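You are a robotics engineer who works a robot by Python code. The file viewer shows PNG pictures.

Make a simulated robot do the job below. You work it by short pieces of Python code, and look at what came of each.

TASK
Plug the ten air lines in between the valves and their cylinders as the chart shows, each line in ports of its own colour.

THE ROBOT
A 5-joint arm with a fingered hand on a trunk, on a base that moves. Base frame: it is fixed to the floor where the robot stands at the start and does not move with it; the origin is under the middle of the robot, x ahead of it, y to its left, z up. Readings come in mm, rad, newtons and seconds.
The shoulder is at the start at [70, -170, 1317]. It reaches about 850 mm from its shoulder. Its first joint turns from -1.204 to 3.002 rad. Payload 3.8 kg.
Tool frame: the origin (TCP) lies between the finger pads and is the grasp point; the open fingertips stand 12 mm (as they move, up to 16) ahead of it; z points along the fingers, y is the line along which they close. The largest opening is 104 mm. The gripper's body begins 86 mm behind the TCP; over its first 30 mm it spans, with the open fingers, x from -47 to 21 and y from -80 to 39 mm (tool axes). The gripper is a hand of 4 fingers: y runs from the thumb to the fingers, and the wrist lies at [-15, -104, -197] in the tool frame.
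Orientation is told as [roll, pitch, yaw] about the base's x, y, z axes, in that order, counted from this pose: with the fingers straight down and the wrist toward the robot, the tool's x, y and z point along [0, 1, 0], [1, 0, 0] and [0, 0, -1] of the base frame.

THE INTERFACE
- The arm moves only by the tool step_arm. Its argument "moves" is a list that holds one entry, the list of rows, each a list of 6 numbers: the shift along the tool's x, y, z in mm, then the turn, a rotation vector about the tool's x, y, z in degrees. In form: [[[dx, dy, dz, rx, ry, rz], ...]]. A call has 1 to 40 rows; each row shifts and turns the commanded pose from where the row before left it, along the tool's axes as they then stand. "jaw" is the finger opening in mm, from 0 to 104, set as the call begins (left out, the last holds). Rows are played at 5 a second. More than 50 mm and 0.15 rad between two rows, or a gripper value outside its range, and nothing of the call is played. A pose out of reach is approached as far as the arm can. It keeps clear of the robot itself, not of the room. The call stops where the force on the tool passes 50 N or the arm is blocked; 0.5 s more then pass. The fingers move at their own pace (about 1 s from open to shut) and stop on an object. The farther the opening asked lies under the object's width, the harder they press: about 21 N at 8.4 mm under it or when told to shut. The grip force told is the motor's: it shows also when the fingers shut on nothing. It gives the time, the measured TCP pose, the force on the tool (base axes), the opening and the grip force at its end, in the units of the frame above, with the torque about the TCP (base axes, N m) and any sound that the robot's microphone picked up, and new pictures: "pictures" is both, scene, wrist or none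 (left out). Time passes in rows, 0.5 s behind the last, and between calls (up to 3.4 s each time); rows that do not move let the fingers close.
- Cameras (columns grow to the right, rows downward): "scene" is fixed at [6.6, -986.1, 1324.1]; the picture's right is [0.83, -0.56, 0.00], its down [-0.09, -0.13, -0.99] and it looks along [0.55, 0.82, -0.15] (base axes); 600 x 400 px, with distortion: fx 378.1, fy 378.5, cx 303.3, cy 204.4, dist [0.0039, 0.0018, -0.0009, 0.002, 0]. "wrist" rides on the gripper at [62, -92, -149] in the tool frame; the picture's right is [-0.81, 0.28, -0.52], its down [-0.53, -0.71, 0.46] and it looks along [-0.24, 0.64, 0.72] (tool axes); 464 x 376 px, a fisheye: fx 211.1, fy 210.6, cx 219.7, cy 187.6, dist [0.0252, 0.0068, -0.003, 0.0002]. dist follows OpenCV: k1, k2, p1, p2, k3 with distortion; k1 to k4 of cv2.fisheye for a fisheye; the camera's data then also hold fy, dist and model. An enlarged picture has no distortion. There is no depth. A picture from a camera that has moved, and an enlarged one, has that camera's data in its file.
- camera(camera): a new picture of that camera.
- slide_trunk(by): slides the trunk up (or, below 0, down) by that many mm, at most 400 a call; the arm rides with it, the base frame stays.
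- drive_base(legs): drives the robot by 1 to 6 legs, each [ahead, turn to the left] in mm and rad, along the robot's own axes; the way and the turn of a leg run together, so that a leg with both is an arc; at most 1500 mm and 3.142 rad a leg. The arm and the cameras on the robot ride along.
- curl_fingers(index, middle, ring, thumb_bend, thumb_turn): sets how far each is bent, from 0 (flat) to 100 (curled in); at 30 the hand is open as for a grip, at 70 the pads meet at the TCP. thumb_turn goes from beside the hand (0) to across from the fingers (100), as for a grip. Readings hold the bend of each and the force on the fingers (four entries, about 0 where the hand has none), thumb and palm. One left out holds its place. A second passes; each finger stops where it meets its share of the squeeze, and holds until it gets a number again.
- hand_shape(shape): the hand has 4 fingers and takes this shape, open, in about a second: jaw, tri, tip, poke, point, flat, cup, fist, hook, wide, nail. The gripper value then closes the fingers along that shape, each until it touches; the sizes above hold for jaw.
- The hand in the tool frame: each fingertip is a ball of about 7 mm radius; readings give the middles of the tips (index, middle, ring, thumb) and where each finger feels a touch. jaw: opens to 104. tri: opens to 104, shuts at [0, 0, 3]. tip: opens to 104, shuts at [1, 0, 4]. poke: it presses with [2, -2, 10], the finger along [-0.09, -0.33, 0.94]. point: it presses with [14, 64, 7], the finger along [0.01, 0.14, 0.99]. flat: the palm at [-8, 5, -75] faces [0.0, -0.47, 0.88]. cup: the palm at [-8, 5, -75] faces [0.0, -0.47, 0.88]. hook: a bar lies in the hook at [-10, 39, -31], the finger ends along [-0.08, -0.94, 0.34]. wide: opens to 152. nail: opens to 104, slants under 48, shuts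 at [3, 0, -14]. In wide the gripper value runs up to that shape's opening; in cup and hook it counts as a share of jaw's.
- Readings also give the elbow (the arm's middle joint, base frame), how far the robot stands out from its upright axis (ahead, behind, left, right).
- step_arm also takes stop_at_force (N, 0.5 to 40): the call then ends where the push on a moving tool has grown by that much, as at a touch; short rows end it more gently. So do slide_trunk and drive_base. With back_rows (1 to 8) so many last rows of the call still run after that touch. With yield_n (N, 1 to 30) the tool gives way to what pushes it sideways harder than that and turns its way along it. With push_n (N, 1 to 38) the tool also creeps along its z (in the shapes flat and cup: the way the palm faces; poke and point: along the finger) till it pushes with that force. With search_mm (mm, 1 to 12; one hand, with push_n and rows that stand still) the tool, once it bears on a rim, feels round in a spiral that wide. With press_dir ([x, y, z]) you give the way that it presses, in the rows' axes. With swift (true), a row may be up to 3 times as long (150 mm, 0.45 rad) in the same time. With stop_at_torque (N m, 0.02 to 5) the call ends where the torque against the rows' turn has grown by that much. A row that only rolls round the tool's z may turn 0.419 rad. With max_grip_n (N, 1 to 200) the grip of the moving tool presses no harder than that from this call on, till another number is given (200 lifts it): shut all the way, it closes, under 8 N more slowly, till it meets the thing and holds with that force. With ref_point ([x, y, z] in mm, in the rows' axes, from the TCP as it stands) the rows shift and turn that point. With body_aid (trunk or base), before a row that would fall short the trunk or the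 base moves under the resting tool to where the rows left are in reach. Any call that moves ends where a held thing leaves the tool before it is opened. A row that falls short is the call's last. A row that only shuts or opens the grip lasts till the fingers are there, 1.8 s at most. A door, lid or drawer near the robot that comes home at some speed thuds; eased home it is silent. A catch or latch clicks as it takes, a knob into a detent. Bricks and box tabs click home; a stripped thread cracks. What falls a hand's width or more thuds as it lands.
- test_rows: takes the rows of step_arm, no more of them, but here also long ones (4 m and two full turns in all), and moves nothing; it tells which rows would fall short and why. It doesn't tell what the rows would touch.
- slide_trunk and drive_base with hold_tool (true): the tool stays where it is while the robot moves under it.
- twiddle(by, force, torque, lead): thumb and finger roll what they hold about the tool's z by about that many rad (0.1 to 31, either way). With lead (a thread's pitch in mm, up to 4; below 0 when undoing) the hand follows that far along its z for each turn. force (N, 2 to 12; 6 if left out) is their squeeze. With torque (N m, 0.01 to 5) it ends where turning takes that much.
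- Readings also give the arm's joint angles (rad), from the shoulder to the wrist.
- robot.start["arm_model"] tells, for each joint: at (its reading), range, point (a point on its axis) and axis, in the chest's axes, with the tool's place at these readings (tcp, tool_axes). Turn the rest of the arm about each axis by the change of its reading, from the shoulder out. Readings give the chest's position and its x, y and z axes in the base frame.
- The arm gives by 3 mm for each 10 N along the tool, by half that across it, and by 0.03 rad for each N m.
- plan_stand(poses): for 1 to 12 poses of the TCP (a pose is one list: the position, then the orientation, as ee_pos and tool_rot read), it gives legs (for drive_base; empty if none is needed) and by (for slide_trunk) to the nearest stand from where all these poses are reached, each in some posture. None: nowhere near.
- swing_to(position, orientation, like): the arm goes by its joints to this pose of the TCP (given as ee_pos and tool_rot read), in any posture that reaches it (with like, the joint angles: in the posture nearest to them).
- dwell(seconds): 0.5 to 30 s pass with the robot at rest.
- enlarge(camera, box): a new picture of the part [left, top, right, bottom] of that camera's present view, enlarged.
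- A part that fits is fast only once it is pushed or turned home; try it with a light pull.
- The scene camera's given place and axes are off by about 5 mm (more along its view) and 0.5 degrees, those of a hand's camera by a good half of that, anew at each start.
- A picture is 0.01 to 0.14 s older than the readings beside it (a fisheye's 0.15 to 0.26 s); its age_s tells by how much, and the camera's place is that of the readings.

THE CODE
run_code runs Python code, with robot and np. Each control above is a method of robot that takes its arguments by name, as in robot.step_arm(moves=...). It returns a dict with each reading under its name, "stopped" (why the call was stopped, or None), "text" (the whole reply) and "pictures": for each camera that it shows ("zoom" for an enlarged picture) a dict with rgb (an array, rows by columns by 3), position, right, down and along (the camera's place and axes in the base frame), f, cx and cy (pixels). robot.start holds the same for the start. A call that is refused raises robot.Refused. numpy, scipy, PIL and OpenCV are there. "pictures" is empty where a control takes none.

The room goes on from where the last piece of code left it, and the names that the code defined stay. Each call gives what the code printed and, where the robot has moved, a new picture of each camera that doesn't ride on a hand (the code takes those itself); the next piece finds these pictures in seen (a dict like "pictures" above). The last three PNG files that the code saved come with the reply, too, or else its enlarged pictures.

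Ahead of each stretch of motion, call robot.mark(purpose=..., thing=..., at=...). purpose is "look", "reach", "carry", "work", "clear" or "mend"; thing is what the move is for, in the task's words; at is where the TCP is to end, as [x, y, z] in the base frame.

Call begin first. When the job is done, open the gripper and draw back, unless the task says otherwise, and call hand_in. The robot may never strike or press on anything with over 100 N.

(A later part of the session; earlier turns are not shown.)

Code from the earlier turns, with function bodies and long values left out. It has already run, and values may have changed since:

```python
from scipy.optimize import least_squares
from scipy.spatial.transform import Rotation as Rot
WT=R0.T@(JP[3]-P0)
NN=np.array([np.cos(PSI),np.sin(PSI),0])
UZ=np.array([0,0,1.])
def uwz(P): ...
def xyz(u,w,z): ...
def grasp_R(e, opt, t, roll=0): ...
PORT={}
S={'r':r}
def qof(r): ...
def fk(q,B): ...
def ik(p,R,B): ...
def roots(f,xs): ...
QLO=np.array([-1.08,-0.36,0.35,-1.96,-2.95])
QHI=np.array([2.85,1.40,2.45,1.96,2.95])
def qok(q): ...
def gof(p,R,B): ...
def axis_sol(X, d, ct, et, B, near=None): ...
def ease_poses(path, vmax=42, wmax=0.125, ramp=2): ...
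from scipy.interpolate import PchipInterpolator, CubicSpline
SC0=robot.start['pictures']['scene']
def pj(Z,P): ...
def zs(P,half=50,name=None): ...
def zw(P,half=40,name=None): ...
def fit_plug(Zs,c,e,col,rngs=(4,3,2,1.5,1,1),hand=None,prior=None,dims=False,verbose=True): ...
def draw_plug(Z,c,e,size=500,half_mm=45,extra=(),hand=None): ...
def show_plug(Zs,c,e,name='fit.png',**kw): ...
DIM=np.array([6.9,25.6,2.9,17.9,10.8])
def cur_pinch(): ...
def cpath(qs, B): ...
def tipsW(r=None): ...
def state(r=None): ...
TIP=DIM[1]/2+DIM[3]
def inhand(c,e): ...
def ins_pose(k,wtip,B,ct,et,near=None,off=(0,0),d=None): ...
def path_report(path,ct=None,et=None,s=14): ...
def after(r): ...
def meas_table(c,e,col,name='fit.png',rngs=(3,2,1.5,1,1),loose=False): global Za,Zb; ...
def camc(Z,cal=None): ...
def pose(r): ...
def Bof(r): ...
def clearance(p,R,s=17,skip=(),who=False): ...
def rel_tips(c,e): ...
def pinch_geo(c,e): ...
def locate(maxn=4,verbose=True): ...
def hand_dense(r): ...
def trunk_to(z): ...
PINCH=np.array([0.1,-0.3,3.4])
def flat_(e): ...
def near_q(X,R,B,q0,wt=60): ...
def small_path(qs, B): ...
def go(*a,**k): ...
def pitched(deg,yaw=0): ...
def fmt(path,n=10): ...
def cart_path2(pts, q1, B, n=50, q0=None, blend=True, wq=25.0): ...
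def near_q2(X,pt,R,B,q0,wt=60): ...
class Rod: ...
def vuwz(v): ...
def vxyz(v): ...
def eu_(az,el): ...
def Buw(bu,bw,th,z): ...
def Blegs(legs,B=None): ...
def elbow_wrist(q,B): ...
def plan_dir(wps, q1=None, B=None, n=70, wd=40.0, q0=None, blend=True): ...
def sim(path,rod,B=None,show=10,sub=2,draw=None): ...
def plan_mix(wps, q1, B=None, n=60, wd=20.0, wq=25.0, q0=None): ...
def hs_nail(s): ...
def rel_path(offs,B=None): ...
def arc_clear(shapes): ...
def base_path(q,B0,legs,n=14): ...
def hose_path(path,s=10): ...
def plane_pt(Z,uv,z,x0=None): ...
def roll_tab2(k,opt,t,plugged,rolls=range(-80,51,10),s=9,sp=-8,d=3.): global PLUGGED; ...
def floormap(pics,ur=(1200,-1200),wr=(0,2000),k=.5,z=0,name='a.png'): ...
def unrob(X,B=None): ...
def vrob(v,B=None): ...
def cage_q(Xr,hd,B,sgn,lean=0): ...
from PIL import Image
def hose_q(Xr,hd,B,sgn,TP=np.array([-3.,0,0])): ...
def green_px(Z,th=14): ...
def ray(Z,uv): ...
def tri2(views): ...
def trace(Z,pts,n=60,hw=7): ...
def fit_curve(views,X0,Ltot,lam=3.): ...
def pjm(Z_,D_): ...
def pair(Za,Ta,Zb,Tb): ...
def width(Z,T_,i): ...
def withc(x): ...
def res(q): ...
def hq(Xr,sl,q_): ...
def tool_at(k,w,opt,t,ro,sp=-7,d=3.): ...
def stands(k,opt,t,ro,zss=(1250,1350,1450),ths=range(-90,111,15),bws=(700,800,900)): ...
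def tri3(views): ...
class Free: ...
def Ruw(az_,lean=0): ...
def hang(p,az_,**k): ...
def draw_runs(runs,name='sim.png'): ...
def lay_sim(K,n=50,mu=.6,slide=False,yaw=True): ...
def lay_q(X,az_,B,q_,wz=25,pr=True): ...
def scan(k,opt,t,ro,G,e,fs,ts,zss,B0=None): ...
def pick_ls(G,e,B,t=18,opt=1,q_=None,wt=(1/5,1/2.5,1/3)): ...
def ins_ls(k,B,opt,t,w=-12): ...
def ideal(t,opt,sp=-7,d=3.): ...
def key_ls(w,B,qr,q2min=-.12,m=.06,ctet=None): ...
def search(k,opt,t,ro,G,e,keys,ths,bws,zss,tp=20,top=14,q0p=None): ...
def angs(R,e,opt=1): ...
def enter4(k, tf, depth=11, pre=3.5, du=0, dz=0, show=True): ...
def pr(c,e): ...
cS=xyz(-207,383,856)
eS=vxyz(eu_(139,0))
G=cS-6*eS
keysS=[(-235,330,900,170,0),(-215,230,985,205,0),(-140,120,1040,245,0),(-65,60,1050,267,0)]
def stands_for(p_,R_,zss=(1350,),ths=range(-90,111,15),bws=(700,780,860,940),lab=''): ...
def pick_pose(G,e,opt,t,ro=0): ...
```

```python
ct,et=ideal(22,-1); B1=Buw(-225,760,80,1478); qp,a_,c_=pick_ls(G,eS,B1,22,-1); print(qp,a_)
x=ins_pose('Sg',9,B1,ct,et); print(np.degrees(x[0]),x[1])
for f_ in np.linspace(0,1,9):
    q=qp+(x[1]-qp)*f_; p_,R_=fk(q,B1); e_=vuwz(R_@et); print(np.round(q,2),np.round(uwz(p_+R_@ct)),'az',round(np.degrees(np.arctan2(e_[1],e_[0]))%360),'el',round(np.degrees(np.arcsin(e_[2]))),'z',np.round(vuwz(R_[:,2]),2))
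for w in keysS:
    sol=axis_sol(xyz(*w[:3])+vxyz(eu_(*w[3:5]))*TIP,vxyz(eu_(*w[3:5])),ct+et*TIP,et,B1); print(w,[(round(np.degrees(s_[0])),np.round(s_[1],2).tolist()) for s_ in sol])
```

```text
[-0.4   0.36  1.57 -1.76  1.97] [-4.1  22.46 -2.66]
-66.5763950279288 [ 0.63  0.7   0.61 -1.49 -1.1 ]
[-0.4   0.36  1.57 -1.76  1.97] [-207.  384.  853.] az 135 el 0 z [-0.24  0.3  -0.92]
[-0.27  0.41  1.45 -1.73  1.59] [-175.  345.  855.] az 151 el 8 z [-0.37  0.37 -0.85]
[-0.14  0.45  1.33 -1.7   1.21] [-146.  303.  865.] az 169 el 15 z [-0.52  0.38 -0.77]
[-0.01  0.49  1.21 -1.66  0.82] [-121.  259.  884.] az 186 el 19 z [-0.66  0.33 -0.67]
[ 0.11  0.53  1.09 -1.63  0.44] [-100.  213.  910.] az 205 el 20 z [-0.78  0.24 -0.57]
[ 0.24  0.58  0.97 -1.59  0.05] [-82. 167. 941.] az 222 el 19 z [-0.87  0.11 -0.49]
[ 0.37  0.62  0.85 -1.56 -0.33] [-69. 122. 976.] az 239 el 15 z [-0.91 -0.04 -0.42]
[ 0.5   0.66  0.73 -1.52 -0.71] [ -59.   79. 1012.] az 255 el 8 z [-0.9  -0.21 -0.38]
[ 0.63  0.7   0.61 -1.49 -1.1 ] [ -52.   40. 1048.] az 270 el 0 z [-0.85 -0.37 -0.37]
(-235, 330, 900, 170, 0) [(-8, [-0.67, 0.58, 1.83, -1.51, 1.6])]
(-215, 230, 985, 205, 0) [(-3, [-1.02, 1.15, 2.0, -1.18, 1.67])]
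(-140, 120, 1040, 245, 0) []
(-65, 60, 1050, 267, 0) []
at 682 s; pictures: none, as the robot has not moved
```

```python
sol=axis_sol(xyz(-52,9,1047.5),NN,ct+et*TIP,et,B1); print([(round(np.degrees(s_[0])),np.round(s_[1],2).tolist()) for s_ in sol])
for t_ in (22,30,38): roll_tab2('Sg',-1,t_,[],rolls=range(-110,-39,10))
def show_line(qs,B,n=9):
    qs=np.array(qs); f=PchipInterpolator(np.linspace(0,1,len(qs)),qs)
    for f_ in np.linspace(0,1,n):
        q=f(f_); p_,R_=fk(q,B); e_=vuwz(R_@et); print(np.round(q,2),np.round(uwz(p_+R_@ct)),'az',round(np.degrees(np.arctan2(e_[1],e_[0]))%360),'el',round(np.degrees(np.arcsin(e_[2]))),'z',np.round(vuwz(R_[:,2]),2),'elbow',np.round(uwz(elbow_wrist(q,B)[2])))
show_line([qp,[-.9,1.0,1.95,-1.2,1.6],[-.55,1.2,1.15,.3,.75]],B1,11)
```

```text
[(-67, [0.63, 0.71, 0.6, -1.49, -1.1]), (13, [-0.6, 1.26, 1.16, 0.33, 0.85])]
Sg B 22 [] -110:-6(19)/24(20) -100:-8(17)/34(3) -90:-8(17)/39(3) -80:-10(18)/45(3) -70:-12(18)/49(3) -60:-12(18)/54(3) -50:-12(18)/61(3) -40:-12(18)/67(1)
Sg B 30 [] -110:-6(18)/24(20) -100:-3(17)/34(3) -90:-3(17)/39(3) -80:-6(18)/45(3) -70:-6(18)/49(3) -60:-6(18)/54(3) -50:-6(18)/60(3) -40:-6(18)/66(1)
Sg B 38 [] -110:-1(18)/25(20) -100:2(18)/35(3) -90:2(18)/38(3) -80:-1(18)/44(3) -70:-1(18)/49(3) -60:-1(18)/53(3) -50:-1(18)/59(3) -40:-1(18)/66(1)
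[-0.4   0.36  1.57 -1.76  1.97] [-207.  384.  853.] az 135 el 0 z [-0.24  0.3  -0.92] elbow [-333.  489. 1175.]
[-0.57  0.53  1.73 -1.72  1.93] [-250.  330.  895.] az 146 el -2 z [-0.3   0.17 -0.94] elbow [-382.  451. 1216.]
[-0.71  0.68  1.84 -1.63  1.87] [-266.  290.  929.] az 159 el -1 z [-0.35  0.08 -0.94] elbow [-409.  414. 1259.]
[-0.81  0.81  1.91 -1.51  1.79] [-261.  263.  950.] az 172 el -1 z [-0.37  0.01 -0.93] elbow [-418.  383. 1297.]
[-0.88  0.92  1.94 -1.36  1.7 ] [-241.  246.  961.] az 186 el -1 z [-0.36 -0.04 -0.93] elbow [-414.  357. 1324.]
[-0.9   1.    1.95 -1.2   1.6 ] [-209.  237.  965.] az 199 el -3 z [-0.32 -0.07 -0.94] elbow [-406.  339. 1341.]
[-0.89  1.06  1.91 -1.    1.48] [-172.  224.  965.] az 212 el -6 z [-0.27 -0.1  -0.96] elbow [-394.  325. 1351.]
[-0.85  1.11  1.8  -0.74  1.33] [-136.  195.  965.] az 226 el -7 z [-0.2  -0.15 -0.97] elbow [-380.  312. 1357.]
[-0.78  1.16  1.63 -0.43  1.16] [-101.  150.  973.] az 241 el -7 z [-0.11 -0.23 -0.97] elbow [-365.  300. 1361.]
[-0.69  1.19  1.41 -0.08  0.96] [-70.  94. 996.] az 256 el -4 z [ 0.03 -0.33 -0.94] elbow [-348.  292. 1362.]
[-0.55  1.2   1.15  0.3   0.75] [ -49.   37. 1039.] az 269 el 3 z [ 0.22 -0.43 -0.88] elbow [-331.  285. 1358.]
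at 682 s; pictures: none, as the robot has not moved
```

```python
def s_curve(Bt,B0=None,x0=(-250,.6,-250,-.5)):
    B0=Bof(S['r']) if B0 is None else B0
    def res(x): B_=Blegs([(x[0],x[1]),(x[2],x[3])],B0); return np.r_[B_[:2]-Bt[:2],(B_[2]-Bt[2])*500,(abs(x[0])-abs(x[2]))*.02]
    x=least_squares(res,x0).x; return [(float(x[0]),float(x[1])),(float(x[2]),float(x[3]))]
def base_report(q,B0,legs,s=24):
    pb,Bs=base_path(q,B0,legs); U=np.array([np.r_[uwz(np.r_[b[:2],0])[:2],np.degrees(b[2])] for b in Bs]); print('   base',np.round(U[::max(1,len(U)//6)]).astype(int).tolist(),np.round(U[-1]).tolist(),'min w',U[:,1].min().round(),'leg dist',min(np.hypot(U[:,0]-a_,U[:,1]-385).min() for a_ in (428,500,-434,-500)).round()); fmt(pb,6); path_report(pb,s=s); hose_path(pb,s)
B0=Bof(S['r']); Bm=B0.copy(); Bm[3]=1478; legs=s_curve(B1); print(legs)
qH=near_q(G+125*UZ,fk(qp,B1)[1],B1,qp); print(qH); base_report(qH,Bm,legs)
offs=[(5,2,4),(14,9,17),(27,26,44),(42,60,85)]; qr=rel_path(offs); path=cpath(qr,B0); fmt(path,4); print([np.round(clearance(*p_,19)).tolist() for p_ in path[::15]]); hose_path(path,19)
path2=cart_path2([],qH,Bm,q0=qr[-1],blend=False); fmt(path2,5); path_report(path2,s=21); hose_path(path2,21); print(cart_path2.Q.min(0),cart_path2.Q.max(0))
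```

```text
[(-250.91186926033362, 0.8187260571058195), (-250.91186926033362, -0.7255773478311949)]
[-0.66  0.53  2.17 -1.96  2.1 ]
   base [[264, 787, 75], [190, 811, 75], [114, 824, 76], [37, 828, 77], [-40, 821, 78], [-116, 804, 79], [-190, 777, 80]] [-225.0, 760.0, 80.0] min w 760.0 leg dist 429.0
    [[250, 406, 981], [182, 429, 981], [112, 443, 981], [40, 446, 981], [-32, 440, 981], [-102, 423, 981], [-170, 396, 981], [-203, 379, 981]]
min clr wall 329 table 125 plugs 99
   hand-hose {}
    [[47, 17, 905], [63, 27, 925], [73, 41, 947], [82, 58, 969], [89, 76, 990]]
[[7.0, 36.0, -4.0], [13.0, 44.0, 1.0], [19.0, 53.0, 12.0], [24.0, 63.0, 25.0], [30.0, 73.0, 30.0], [38.0, 82.0, 35.0], [47.0, 92.0, 42.0], [56.0, 102.0, 51.0]]
   hand-hose {'4bAb': (-10, 26, 116, 0), '3bDb': (7, 3, 29, 0), '3gDg': (14, 1, 13, 0)}
    [[89, 76, 1119], [122, 143, 1090], [155, 211, 1062], [188, 278, 1034], [221, 345, 1006], [250, 406, 981]]
min clr wall 80 table 125 plugs 99
   hand-hose {}
[-0.81  0.53  1.25 -1.96  2.1 ] [-0.44  1.07  2.17 -1.95  2.7 ]
at 682 s; pictures: none, as the robot has not moved
```

```python
def base_path2(q,B0,legs,n=12):
    Bs=[B0.copy()]
    for f,t in legs:
        Bl=Bs[-1]
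        for i in range(1,n+1): Bs.append(Blegs([(f*i/n,t*i/n)],Bl))
    return [fk(q,b) for b in Bs],Bs
def base_report(q,B0,legs,s=24):
    pb,Bs=base_path2(q,B0,legs); U=np.array([np.r_[uwz(np.r_[b[:2],0])[:2],np.degrees(b[2])] for b in Bs]); print('   base',np.round(U[::max(1,len(U)//6)]).astype(int).tolist(),'min w',U[:,1].min().round(),'leg dist',min(np.hypot(U[:,0]-a_,U[:,1]-385).min() for a_ in (428,500,-434,-500)).round()); fmt(pb,6); path_report(pb,s=s); hose_path(pb,s)
base_report(qH,Bm,legs)
robot.mark(purpose='clear',thing='green plug in valve 2',at=[float(v) for v in path[-1][0]])
r=go([pose(S['r'])]+ease_poses(path,vmax=22,ramp=2),jaw=17,max_grip_n=200,stop_at_force=8); state()
```

```text
base [[264, 787, 75], [183, 807, 90], [99, 804, 106], [20, 779, 122], [-59, 753, 108], [-143, 746, 94], [-225, 760, 80]] min w 746.0 leg dist 429.0
    [[250, 406, 981], [273, 436, 981], [286, 472, 981], [289, 509, 981], [138, 426, 981], [-30, 382, 981], [-203, 379, 981], [-203, 379, 981]]
min clr wall 323 table 125 plugs 99
   hand-hose {}
t 688.7 stop: None uwz [ 80.49  77.02 981.64] F(u,w,z) [-0.32 -0.17 -0.1 ] w 17.5 gf 0.0 q [-0.45  1.05  1.26 -1.96  2.71] zs 1352.5 {}
   err(u,w,z) [0.65 5.49 0.88] deg [-0.04 -0.11  0.11] 9 rows
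   tips [2.6, 16.0, -13.8] [2.0, -16.1, -16.4] ff [0.1, 0.0, 0.1, 0.0, 0.0, 0.0] bend [73.0, 93.0, 95.0, 50.0, 100.0] touch None T [-0.01, 0.02, -0.02]
at 689 s; pictures: scene
```

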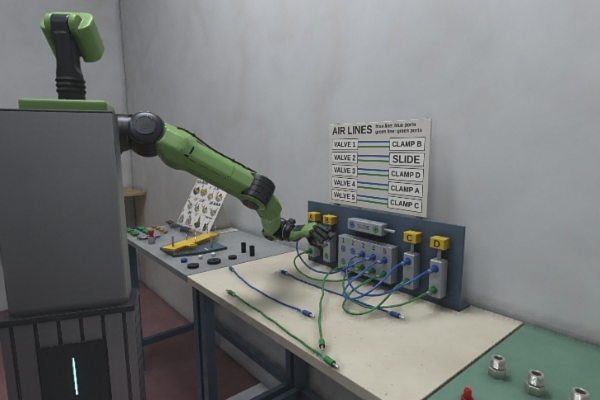

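```python
def arrive(G,e,opt,t,qp,h=30,jaw=21,pts=()):
    B=Bof(S['r']); qp,a_,c_=pick_ls(G+UZ,e,B,t,opt,q_=qp); print('   pick',qp,a_); qh=near_q(G+h*UZ,fk(qp,B)[1],B,qp)
    r=go(ease_poses(cart_path2([xyz(*x) for x in pts],qh,B),vmax=36,wmax=.12,ramp=2),jaw=jaw); assert r['stopped'] is None; locate(); return qp
robot.mark(purpose='reach',thing='other plug of the green air line from valve 2',at=[float(x) for x in G])
r=trunk_to(1480); assert r['stopped'] is None
ps=ease_poses(cart_path2([],qH,Bof(S['r'])),vmax=55,wmax=.2,ramp=2); r=go(ps,swift=True,jaw=21); assert r['stopped'] is None
legs=s_curve(B1); r=after(robot.drive_base(legs=[list(l) for l in legs])); assert r['stopped'] is None
print(uwz(np.r_[Bof(r)[:2],0]),np.degrees(Bof(r)[2]),ins_ls('Sg',Bof(r),-1,26))
qp=arrive(G,eS,-1,22,qp)
c,e=meas_table(cS,eS,'g',rngs=(8,6,5,4,3,2,1.5,1,1))
```

```text
t 690.8 stop: None uwz [  79.85   74.48 1107.24] F(u,w,z) [-0.36  0.34  0.1 ] w 17.5 gf 0.1 q [-0.45  1.05  1.26 -1.96  2.71] zs 1479.0 {}
   B [58.182, 109.933, 1.302, 1477.267]
t 694.0 stop: None uwz [251.03 412.   971.65] F(u,w,z) [-0.65 -0.43 -0.7 ] w 21.5 gf 0.0 q [-0.65  0.52  2.18 -1.98  2.09] zs 1479.5 {}
   err(u,w,z) [4.76 3.77 4.51] deg [-0.2   0.13 -0.32] 11 rows
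t 698.9 stop: None uwz [-204.11  382.62  970.75] F(u,w,z) [ 0.33  0.27 -0.1 ] w 21.5 gf 0.1 q [-0.65  0.52  2.17 -1.98  2.09] zs 1478.8 {}
   B [136.949, -368.225, 1.383, 1477.756]
[-220.35  760.01    0.  ] 79.22267033520279 [(-65, [0.64, 0.72, 0.59, -1.4, -1.15]), (18, [-0.47, 1.16, 1.04, 0.42, 0.72])]
   pick [-0.41  0.37  1.57 -1.76  1.97] [-4.41 22.49 -2.89]
t 700.4 stop: None uwz [-206.37  384.99  872.89] F(u,w,z) [-0.62 -0.13 -0.1 ] w 21.5 gf 0.0 q [-0.45  0.39  1.7  -1.85  1.98] zs 1480.5 {}
   err(u,w,z) [ 1.42  0.62 -1.27] deg [ 0.27  0.02 -0.14] 5 rows
   locate [] corr(u,w,z) [-0.22 -1.24  0.64] res None read- [ 1.   0.7 -0.4] fk- [ 0.2 -0.7  1.1]
  fit c [ 512.46 -310.83  852.13] uwz [-204.31  380.48  852.13] e(u,w,z) [-0.75, 0.645, 0.142] n [64, 34] med 0.1 sd [0.17 0.23 0.15 0.14 0.29]
at 700 s; pictures: scene, fit.png
```

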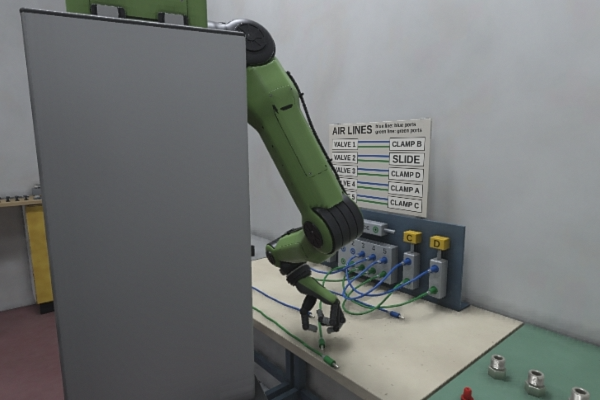

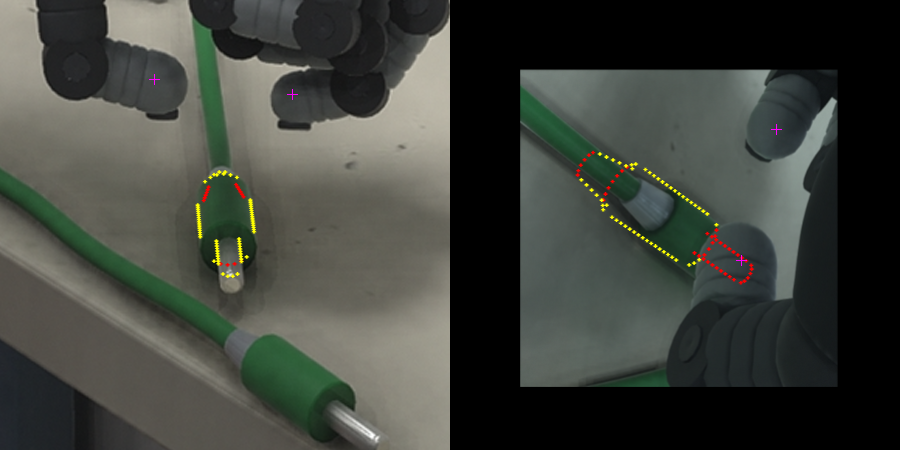

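```python
c,e=meas_table(xyz(-217,391.5,856),eS,'g',rngs=(5,4,3,2,1.5,1,1)); B=Bof(S['r']); print(pick_ls(c-6*e,e,B,22,-1,q_=qp)); print(angs(pose(S['r'])[1],e,-1))
Zq=zs(c,45,'z.png')
for uv in ((0,0),): pass
```

```text
fit c [ 511.31 -312.85  852.32] uwz [-206.19  381.84  852.32] e(u,w,z) [-0.764, 0.644, 0.035] n [71, 34] med 0.08 sd [0.28 0.34 0.19 0.13 0.24]
(array([-0.4 ,  0.36,  1.55, -1.74,  1.96]), array([-5.1 , 22.56, -3.36]), np.float64(1.1723449989161456))
[-4.7 21.9 -1.8]
at 700 s; pictures: fit.png, z.png
```

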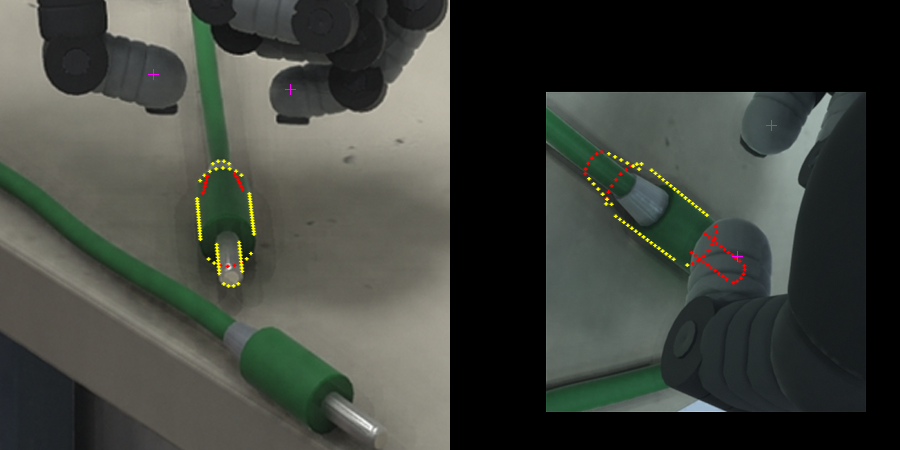

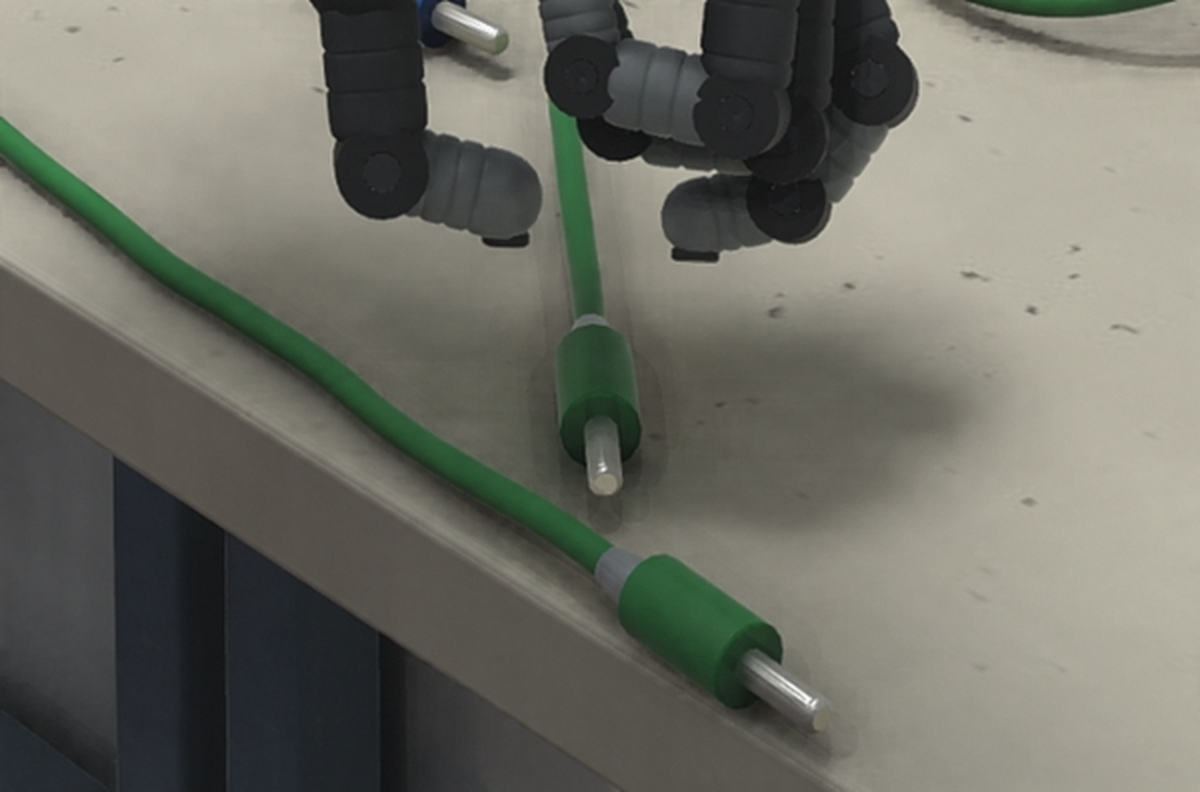

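```python
Zb=zw(xyz(-205,381,856),26,'a.png'); print(Zb['rgb'].shape,Zq['rgb'].shape,DIM)
X=plane_pt(Zq,np.array((604,482))/2,856,c[:2]); print('tip',uwz(X)); X2=plane_pt(Zq,np.array((599,430))/2,856,c[:2]); print('front',uwz(X2))
ims=[]
for dd in (0,4):
    c_=X-eS*(TIP-dd); ims.append(draw_plug(Zb,c_,eS,size=600,half_mm=40))
Image.fromarray(np.hstack(ims)).save('fit.png')
```

```text
(464, 464, 3) (396, 600, 3) [ 6.9 25.6  2.9 17.9 10.8]
tip [-233.18  405.28  856.  ]
front [-220.13  394.32  856.  ]
at 700 s; pictures: a.png, fit.png
```

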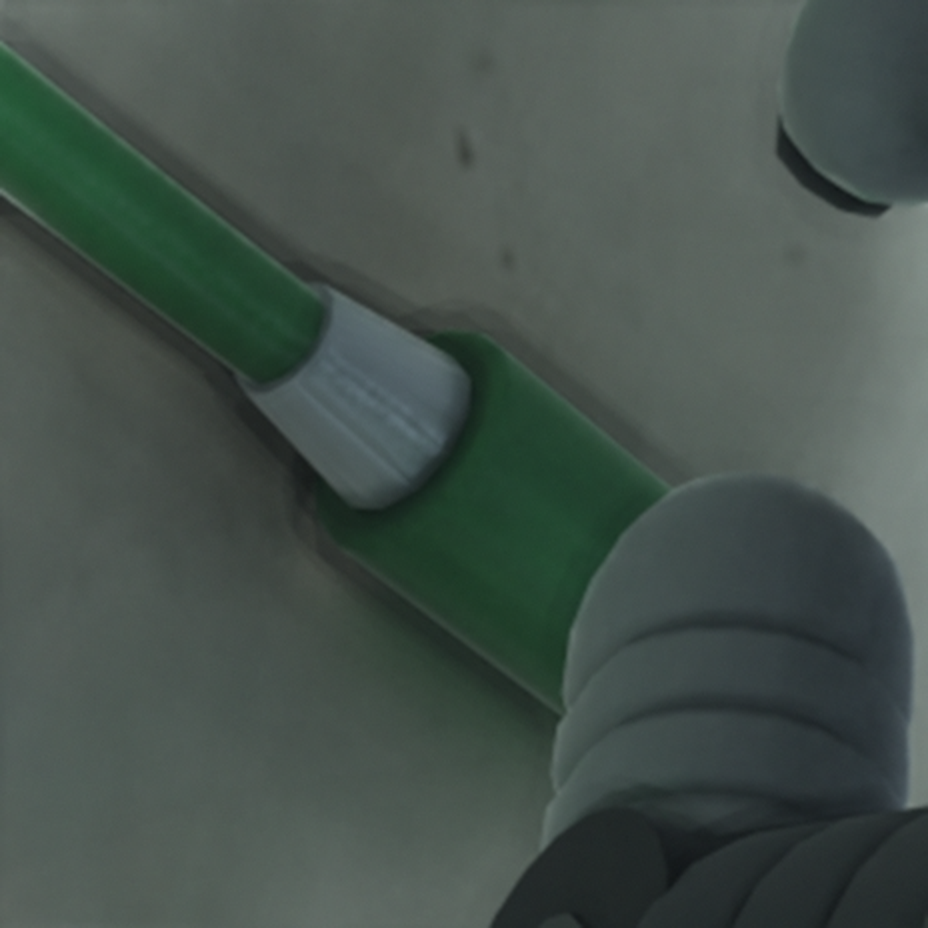

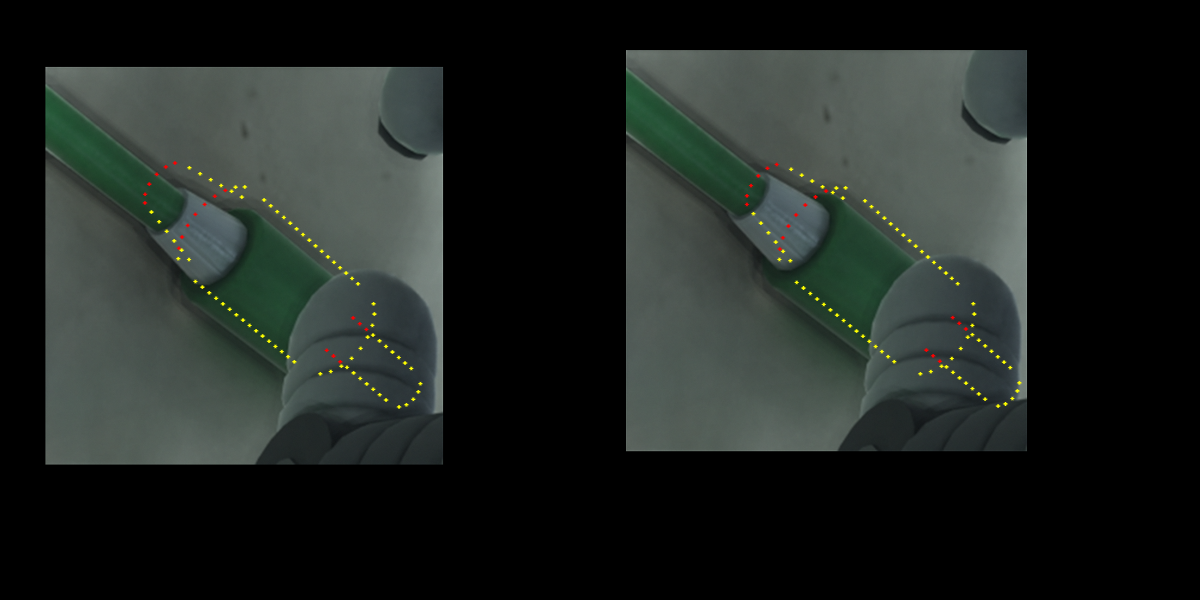

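```python
p_,R_=pose(S['r']); 
for nm,uv,t_ in (('idx',(291,90),0),('th',(153,74),3)): pass
for t_ in tipsW(): print(uwz(t_),(pj(Zq,t_)+.25)*2)
```

```text
[-213.29  365.24  884.74] [692.4 211.2]
[-188.23  390.57  887.8 ] [494.43 188.85]
at 700 s; pictures: none, as the robot has not moved
```

```python
X=plane_pt(Zb,np.array((285,337))/2-.25,856.8,c[:2]); c0=X+eS*23.6; print(uwz(c0))
hd=hand_dense(S['r']); c,e=fit_plug([Zb],c0,eS,'g',hand=hd,rngs=(1.5,1,1),prior=lambda c,e: np.array([(c[2]-856.8)/.3,e[2]/.02,(c-c0)@eS/.5]))
show_plug([Zb],c,e,name='fit.png',size=600,hand=hd,half_mm=40,extra=tipsW())
B=Bof(S['r']); m=np.array(S['r']['fingertips'])[[0,3]].mean(0); q=near_q2(c-6*e,m,pose(S['r'])[1],B,qof(S['r'])); print(q,angs(fk(q,B)[1],e,-1))
p_,R_=fk(q,B); H=hs_nail(21); C=np.array([uwz(x_) for x_ in p_+H[:,:3]@R_.T]); print([(i,np.round(C[i]).tolist(),round(C[i,2]-849-H[i,3],1)) for i in (0,1,2,6,7,8,12,13,14,16,17,18)])
```

```text
[-208.81  388.34  856.8 ]
  fit c [ 505.81 -316.65  856.67] uwz [-209.36  387.72  856.67] e(u,w,z) [-0.778, 0.629, 0.001] n [38] med 0.08 sd [0.17 0.36 0.34 0.48 0.59]
[-0.42  0.36  1.58 -1.75  1.98] [-6.8 22.4 -3.3]
[(0, [-216.0, 373.0, 855.0], np.float64(-1.2)), (1, [-228.0, 360.0, 855.0], np.float64(-1.8)), (2, [-230.0, 351.0, 863.0], np.float64(7.3)), (6, [-192.0, 396.0, 858.0], np.float64(0.9)), (7, [-175.0, 409.0, 865.0], np.float64(6.9)), (8, [-168.0, 408.0, 881.0], np.float64(22.0)), (12, [-213.0, 385.0, 877.0], np.float64(19.6)), (13, [-224.0, 375.0, 877.0], np.float64(20.0)), (14, [-235.0, 367.0, 878.0], np.float64(19.9)), (16, [-220.0, 395.0, 890.0], np.float64(33.2)), (17, [-232.0, 387.0, 891.0], np.float64(33.5)), (18, [-243.0, 380.0, 891.0], np.float64(32.9))]
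at 700 s; pictures: fit.png
```

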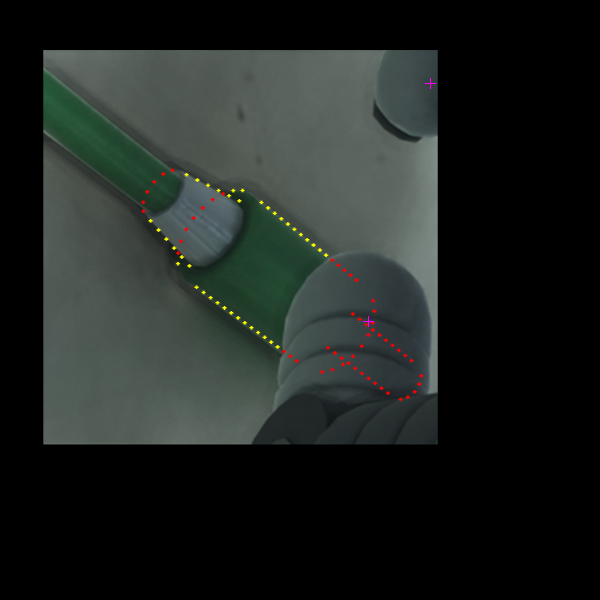

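```python
for zz in (1478,1465,1455,1445):
    B_=B.copy(); B_[3]=zz; q,a_,c_=pick_ls(c-6*e,e,B_,23,-1,q_=qp,wt=(1/5,1/2.5,1/1.5)); print(zz,np.round(q,2),np.round(a_,1),ins_ls('Sg',B_,-1,26)[1:],ins_ls('Sg',B_,-1,18,w=9)[1:],ins_ls('Sg',B_,-1,32,w=-20)[1:])
for uv in ((330,370),(420,435),(520,495),(600,553)): print(np.round(uwz(plane_pt(Zq,np.array(uv)/2,852,c[:2]))))
```

```text
1478 [-0.39  0.35  1.55 -1.81  1.99] [-9.1 24.  -1.3] [(17, [-0.5, 1.18, 1.07, 0.39, 0.73])] [] [(10, [-0.53, 1.22, 1.16, 0.2, 0.66])]
1465 [-0.41  0.36  1.61 -1.84  1.98] [-8.1 23.9 -1.2] [(11, [-0.61, 1.3, 1.17, 0.27, 0.82])] [(14, [-0.64, 1.31, 1.15, 0.41, 0.93])] [(6, [-0.62, 1.32, 1.23, 0.12, 0.75])]
1455 [-0.43  0.37  1.66 -1.87  1.98] [-7.3 23.8 -1.1] [] [] []
1445 [-0.45  0.38  1.71 -1.9   1.97] [-6.4 23.7 -1. ] [] [] []
[-168.  412.  852.]
[-195.  415.  852.]
[-222.  414.  852.]
[-244.  416.  852.]
at 700 s; pictures: none, as the robot has not moved
```

```python
def touch_down3(c,e,Rt,s=-6,y=0.,z1=-2.2,f=1.8,**kw):
    B=Bof(S['r']); R=pose(S['r'])[1]; m=np.array(S['r']['fingertips'])[[0,3]].mean(0); a=np.cross(UZ,flat_(e)); X0=tipsW().mean(0); X=c+e*s+a*y; q=qof(S['r']); qs=[]; h=(X0-X)[2]; d=X-X0; d[2]=0
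    zz=[z for z in np.arange(h-4,5,-4.5)]+list(np.arange(4,z1-.01,-.9)); rv=Rot.from_matrix(Rt@R.T).as_rotvec()
    for i,z in enumerate(zz): q=near_q2(X0+d*min(1,(i+1)/2)+UZ*(z-h),m,Rot.from_rotvec(rv*min(1,(i+1)/4)).as_matrix()@R,B,q); qs.append(q)
    r=go(small_path(qs,B),stop_at_force=f,**kw); state(); locate(); T=rel_tips(c,e); print('   tips',T.round(1).tolist()); return T
q,a_,c_=pick_ls(c-6*e,e,B,23,-1,q_=qp,wt=(1/5,1/2.5,1/2.)); print(a_)
T=touch_down3(c,e,fk(q,B)[1],s=-6)
Za=zs(c,24); Zb=zw(c,32); hd=hand_dense(S['r']); show_plug([Za,Zb],c,e,name='fit.png',size=700,hand=hd,half_mm=50,extra=tipsW())
```

```text
[-7.99 23.87 -2.15]
t 703.6 stop: stopped in row 12: the force on the tool changed by as much as was asked; the commanded pose now lies on the row's line, as far along as the tool got uwz [-211.36  390.14  845.23] F(u,w,z) [ 0.27 -0.33  0.  ] w 22.0 gf 0.2 q [-0.4   0.36  1.56 -1.79  1.97] zs 1480.4 {}
   err(u,w,z) [-0.84 -0.26  2.42] deg [-0.12 -0.18  0.35] 12 rows
   tips [3.3, 17.5, -14.0] [2.5, -18.2, -15.8] ff [0.6, 0.0, 0.1, 0.1, 0.1, 0.0] bend [72.0, 93.0, 95.0, 50.0, 100.0] touch [[5.3, 12.5, -7.1], None, None, None] T [-0.02, -0.03, -0.06]
   locate [] corr(u,w,z) [ 0.21 -1.3   1.61] res None read- [1.3 0.  0.2] fk- [-0.   0.3  1.4]
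   tips [[-4.1, 19.2, 1.0], [-8.9, -16.1, 4.3]]
at 704 s; pictures: scene, fit.png
```

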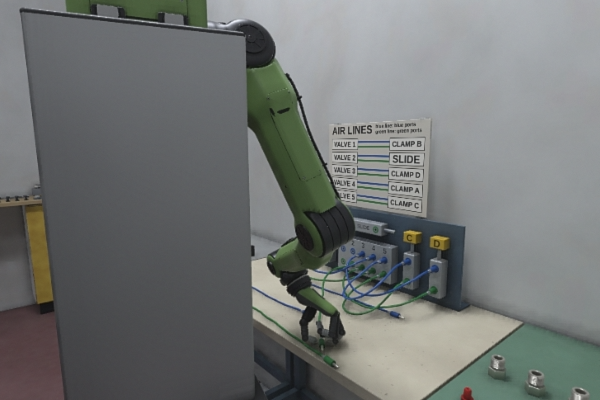

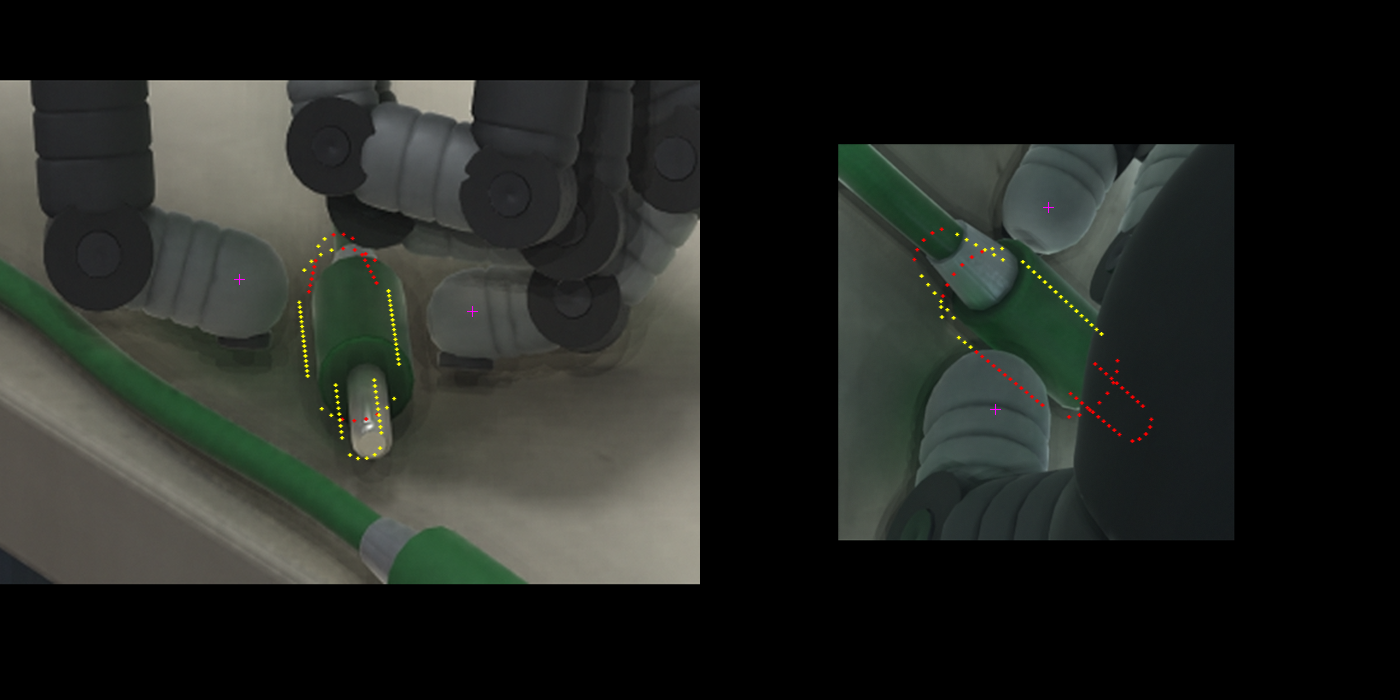

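```python
B=Bof(S['r']); ps=small_path([near_q(cur_pinch()+2*e,pose(S['r'])[1],B,qof(S['r']))],B)*4
r=go(ps,jaw=0,max_grip_n=16); state(); locate()
c0=tipsW().mean(0)+6.5*e-UZ*1.5; Za=zs(c0,24); Zb=zw(c0,32); hd=hand_dense(S['r']); show_plug([Za,Zb],c0,e,name='fit.png',size=700,hand=hd,half_mm=42,extra=tipsW())
```

```text
t 704.8 stop: None uwz [-212.32  391.92  844.12] F(u,w,z) [0.81 0.01 1.4 ] w 11.3 gf 7.4 q [-0.41  0.35  1.57 -1.79  1.98] zs 1480.4 {}
   err(u,w,z) [ 0.38  1.81 -2.72] deg [-0.11  0.04 -0.17] 4 rows
   tips [2.5, 12.0, -14.1] [2.8, -13.6, -16.3] ff [7.8, 0.1, 0.0, 0.1, 6.1, 0.1] bend [74.0, 96.0, 98.0, 50.0, 100.0] touch [[3.2, 8.3, -12.5], None, None, [2.8, -7.1, -14.4]] T [0.0, -0.04, 0.03]
   locate [] corr(u,w,z) [ 0.23 -0.78  1.96] res None read- [0.4 0.9 0.2] fk- [ 0.4 -0.6  1.7]
at 705 s; pictures: scene, fit.png
```

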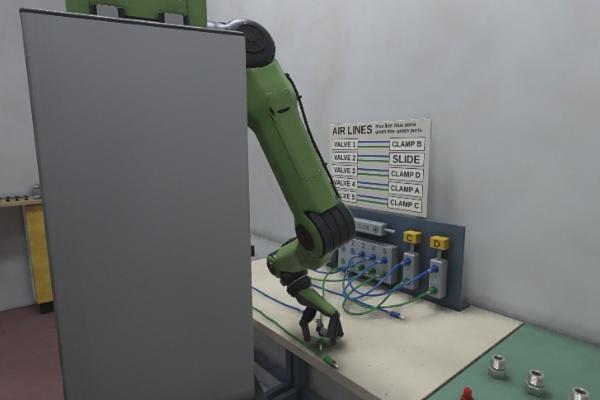

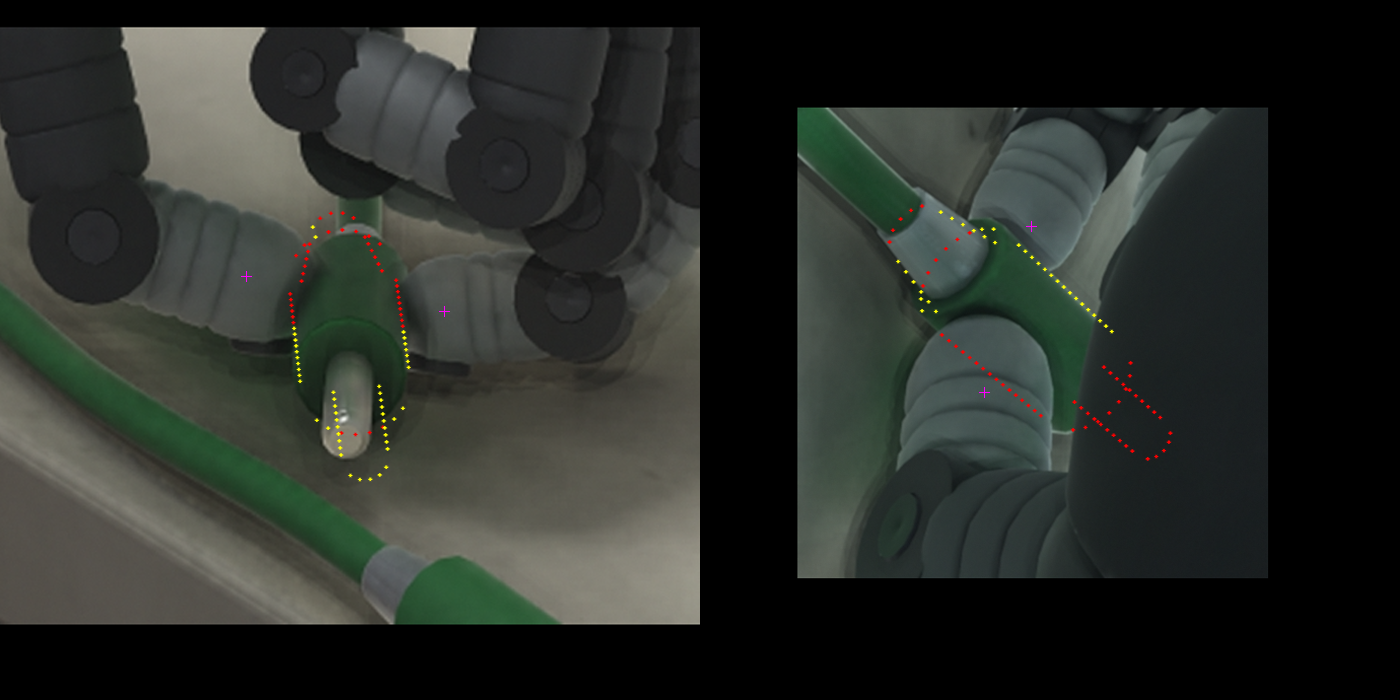

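```python
r=go([pose(S['r'])]*2,jaw=16); 
r=go([pose(S['r'])]*4,jaw=0,max_grip_n=16); state(); locate()
e0=flat_(pose(S['r'])[1]@np.array([-1.,0,0])); c0=tipsW().mean(0)+6.5*e0-UZ*.5; Za=zs(c0,24); Zb=zw(c0,32); hd=hand_dense(S['r']); show_plug([Za,Zb],c0,e0,name='fit.png',size=700,hand=hd,half_mm=42,extra=tipsW())
```

```text
t 706.3 stop: None uwz [-212.39  391.74  844.38] F(u,w,z) [ 0.28 -0.23  1.4 ] w 15.3 gf 0.0 q [-0.41  0.35  1.57 -1.79  1.98] zs 1480.5 {}
   err(u,w,z) [-0.29  0.61 -1.7 ] deg [-0.02 -0.02  0.02] 2 rows
t 708.0 stop: None uwz [-212.32  391.22  844.24] F(u,w,z) [-0.45  0.45  0.3 ] w 10.7 gf 7.8 q [-0.41  0.36  1.57 -1.79  1.98] zs 1480.5 {}
   err(u,w,z) [ 0.06 -0.53 -0.14] deg [ 0.01 -0.03  0.02] 4 rows
   tips [2.7, 11.9, -13.6] [3.2, -13.4, -15.5] ff [6.3, 0.0, 0.1, 0.0, 5.3, 0.0] bend [74.0, 100.0, 100.0, 50.0, 100.0] touch [[2.4, 8.1, -10.2], None, None, [3.5, -6.9, -14.0]] T [-0.03, -0.03, 0.01]
   locate [] corr(u,w,z) [-0.23 -1.39  1.98] res None read- [1.2 0.7 0.1] fk- [ 0.2 -0.8  1.9]
at 708 s; pictures: scene, fit.png
```

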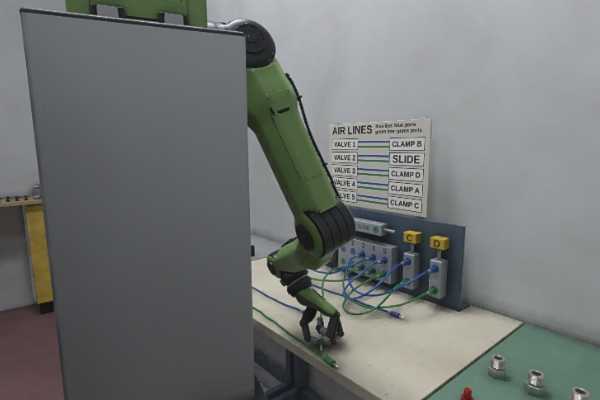

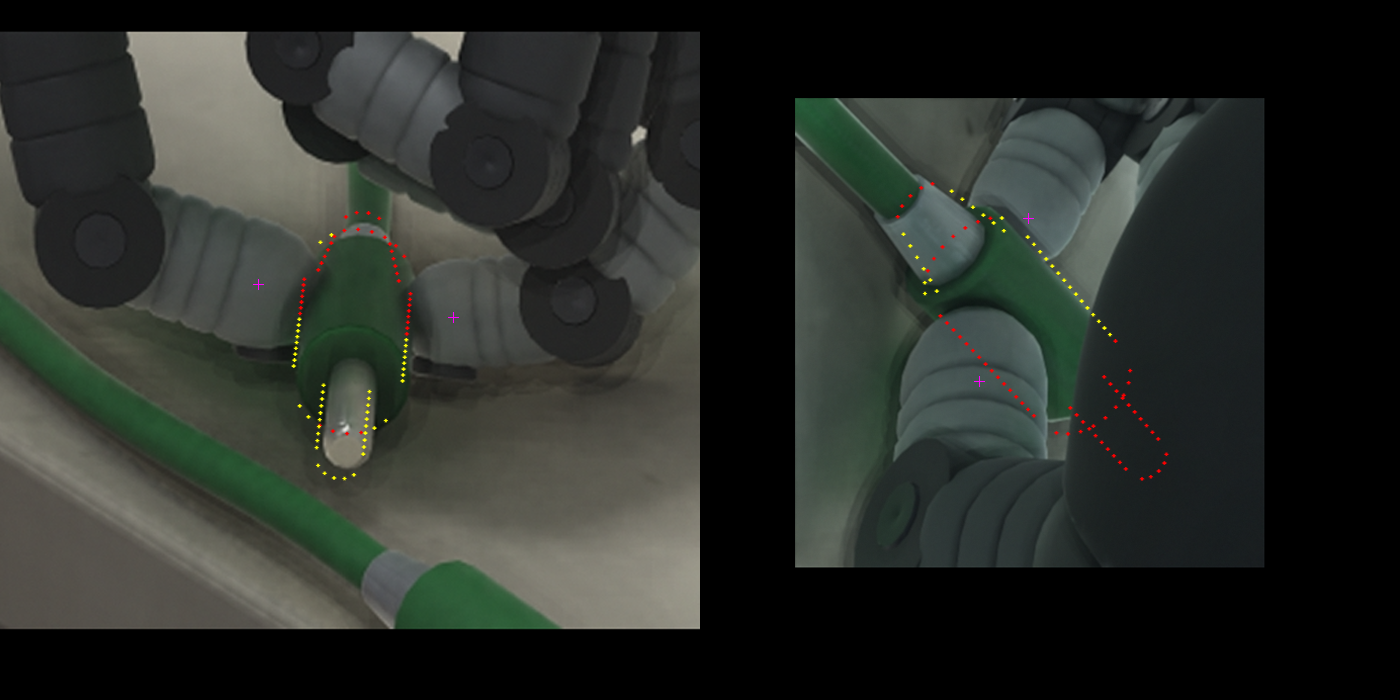

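```python
eB=flat_(e0)*np.cos(.04)+UZ*np.sin(.04); cB=tipsW().mean(0)+5.7*eB-UZ*.5; ct,et=inhand(cB,eB); print(et,pinch_geo(cB,eB))
ro=Rod([tuple(uwz(cB)),(-130,315,860),(-50,245,890),(20,165,925),(46,70,915),(46,13,906.4)],EI=2.4e6,fixed_far=True); ro.x[-3:]=[(46,37,906.4),(46,13,906.4),(46,0,906.4)]
for _ in range(6): ro.step(uwz(cB),vuwz(eB))
rodS=ro; print(np.round(ro.x[::3]).astype(int).tolist())
B1=Bof(S['r'])
def ins_q(k,w,B,q_,d=None,off=(0,0),wd=150.):
    d=NN if d is None else d; X=xyz(PORT[k][0]+off[0],w,PORT[k][1]+off[1]); tp=ct+et*TIP
    def res(q): p_,R_=fk(q,B); return np.r_[p_+R_@tp-X,wd*(R_@et-d),2*(q-q_)]
    q=least_squares(res,q_,bounds=(QLO+.02,QHI-.04)).x; R_=fk(q,B)[1]; print('   ins',q,'off',round(np.degrees(np.arccos(min(1,(R_@et)@d))),1),'y',np.round(vuwz(R_[:,1]),2),'z',np.round(vuwz(R_[:,2]),2)); return q
qi=ins_q('Sg',14,B1,np.array([-.5,1.18,1.07,.39,.73]),d=pitched(-3))
wps=[(-207,380,880,137,-3),(-222,330,925,158,0),(-205,250,985,195,8),(-140,160,1025,235,8),(-75,85,1045,262,0)]
pa=plan_mix(wps,qi,B1,n=50); ro=sim(pa,rodS,B1,show=10); hose_path(pa); print(plan_dir.Q.min(0),plan_dir.Q.max(0)); arc_clear(sim.shapes[10:]); print(np.round(ro.x[::3]).astype(int).tolist())
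```

```text
[-0.93  0.01  0.37] (np.float64(-5.680005332906653), np.float64(0.017893254409055426), np.float64(0.49927946154235797))
[[-210, 388, 858], [-169, 344, 859], [-133, 305, 870], [-98, 267, 885], [-64, 228, 902], [-30, 190, 920], [3, 149, 934], [30, 103, 929], [44, 55, 909], [46, 0, 906]]
   ins [-0.55  1.21  1.11  0.44  0.87] off 0.0 y [ 0.95 -0.03  0.31] z [ 0.28 -0.32 -0.9 ]
   [-210, 388, 858] az,el 134 2 M(y,z) [1, -15] far ([46, 13, 906], -90) q [-0.41, 0.36, 1.57, -1.79, 1.98] elbow z 1174
   [-211, 365, 897] az,el 142 0 M(y,z) [-10, 7] far ([46, 13, 906], -90) q [-0.49, 0.44, 1.75, -1.82, 1.9] elbow z 1193
   [-222, 328, 926] az,el 157 0 M(y,z) [-12, 9] far ([46, 13, 906], -90) q [-0.6, 0.57, 1.87, -1.74, 1.76] elbow z 1225
   [-217, 293, 954] az,el 175 0 M(y,z) [-10, 9] far ([46, 13, 906], -90) q [-0.71, 0.72, 1.97, -1.59, 1.62] elbow z 1266
   [-207, 258, 980] az,el -164 2 M(y,z) [-5, 10] far ([46, 13, 906], -90) q [-0.82, 0.91, 2.02, -1.42, 1.49] elbow z 1314
   [-191, 222, 998] az,el -147 7 M(y,z) [-2, 9] far ([46, 13, 906], -90) q [-0.89, 1.08, 2.01, -1.27, 1.37] elbow z 1355
   [-163, 187, 1014] az,el -131 11 M(y,z) [-2, 8] far ([46, 13, 906], -90) q [-0.92, 1.23, 1.97, -1.13, 1.23] elbow z 1386
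   [-133, 152, 1026] az,el -90 -33 M(y,z) [26, 27] far ([46, 13, 906], -90) q [-0.97, 1.39, 1.2, 0.71, 1.32] elbow z 1419
   [-102, 118, 1037] az,el -83 -22 M(y,z) [11, 24] far ([46, 13, 906], -90) q [-0.85, 1.36, 1.17, 0.65, 1.13] elbow z 1410
   [-72, 81, 1045] az,el -84 -10 M(y,z) [-1, 12] far ([46, 13, 906], -90) q [-0.72, 1.3, 1.16, 0.53, 0.98] elbow z 1392
   [-52, 45, 1049] az,el -89 -2 M(y,z) [-8, 0] far ([46, 13, 906], -90) q [-0.55, 1.21, 1.11, 0.44, 0.87] elbow z 1360
   max M [32. 27.] hose-arm 144
[[-232, 410, 859], [-239, 376, 904], [-251, 323, 937], [-242, 268, 971], [-222, 215, 998], [-183, 165, 1020], [-127, 119, 1012], [-86, 75, 1032], [-56, 23, 1046]]
min clr wall 24 table 1 plugs 79 tip w min 14 z min 859
   hand-hose {}
[-1.01  0.36  1.11 -1.83  0.87] [-0.41  1.4   2.02  0.71  1.98]
   arcs 4bAb:3@25 4gAg:46@0 3bDb:55@0 3gDg:46@0 5gCg:108@0 5bCb:80@16
[[-52, 45, 1049], [-53, 105, 1051], [-54, 158, 1046], [-41, 206, 1026], [-8, 227, 991], [27, 206, 958], [44, 158, 939], [47, 106, 924], [46, 55, 908], [46, 0, 906]]
at 708 s; pictures: none, as the robot has not moved
```

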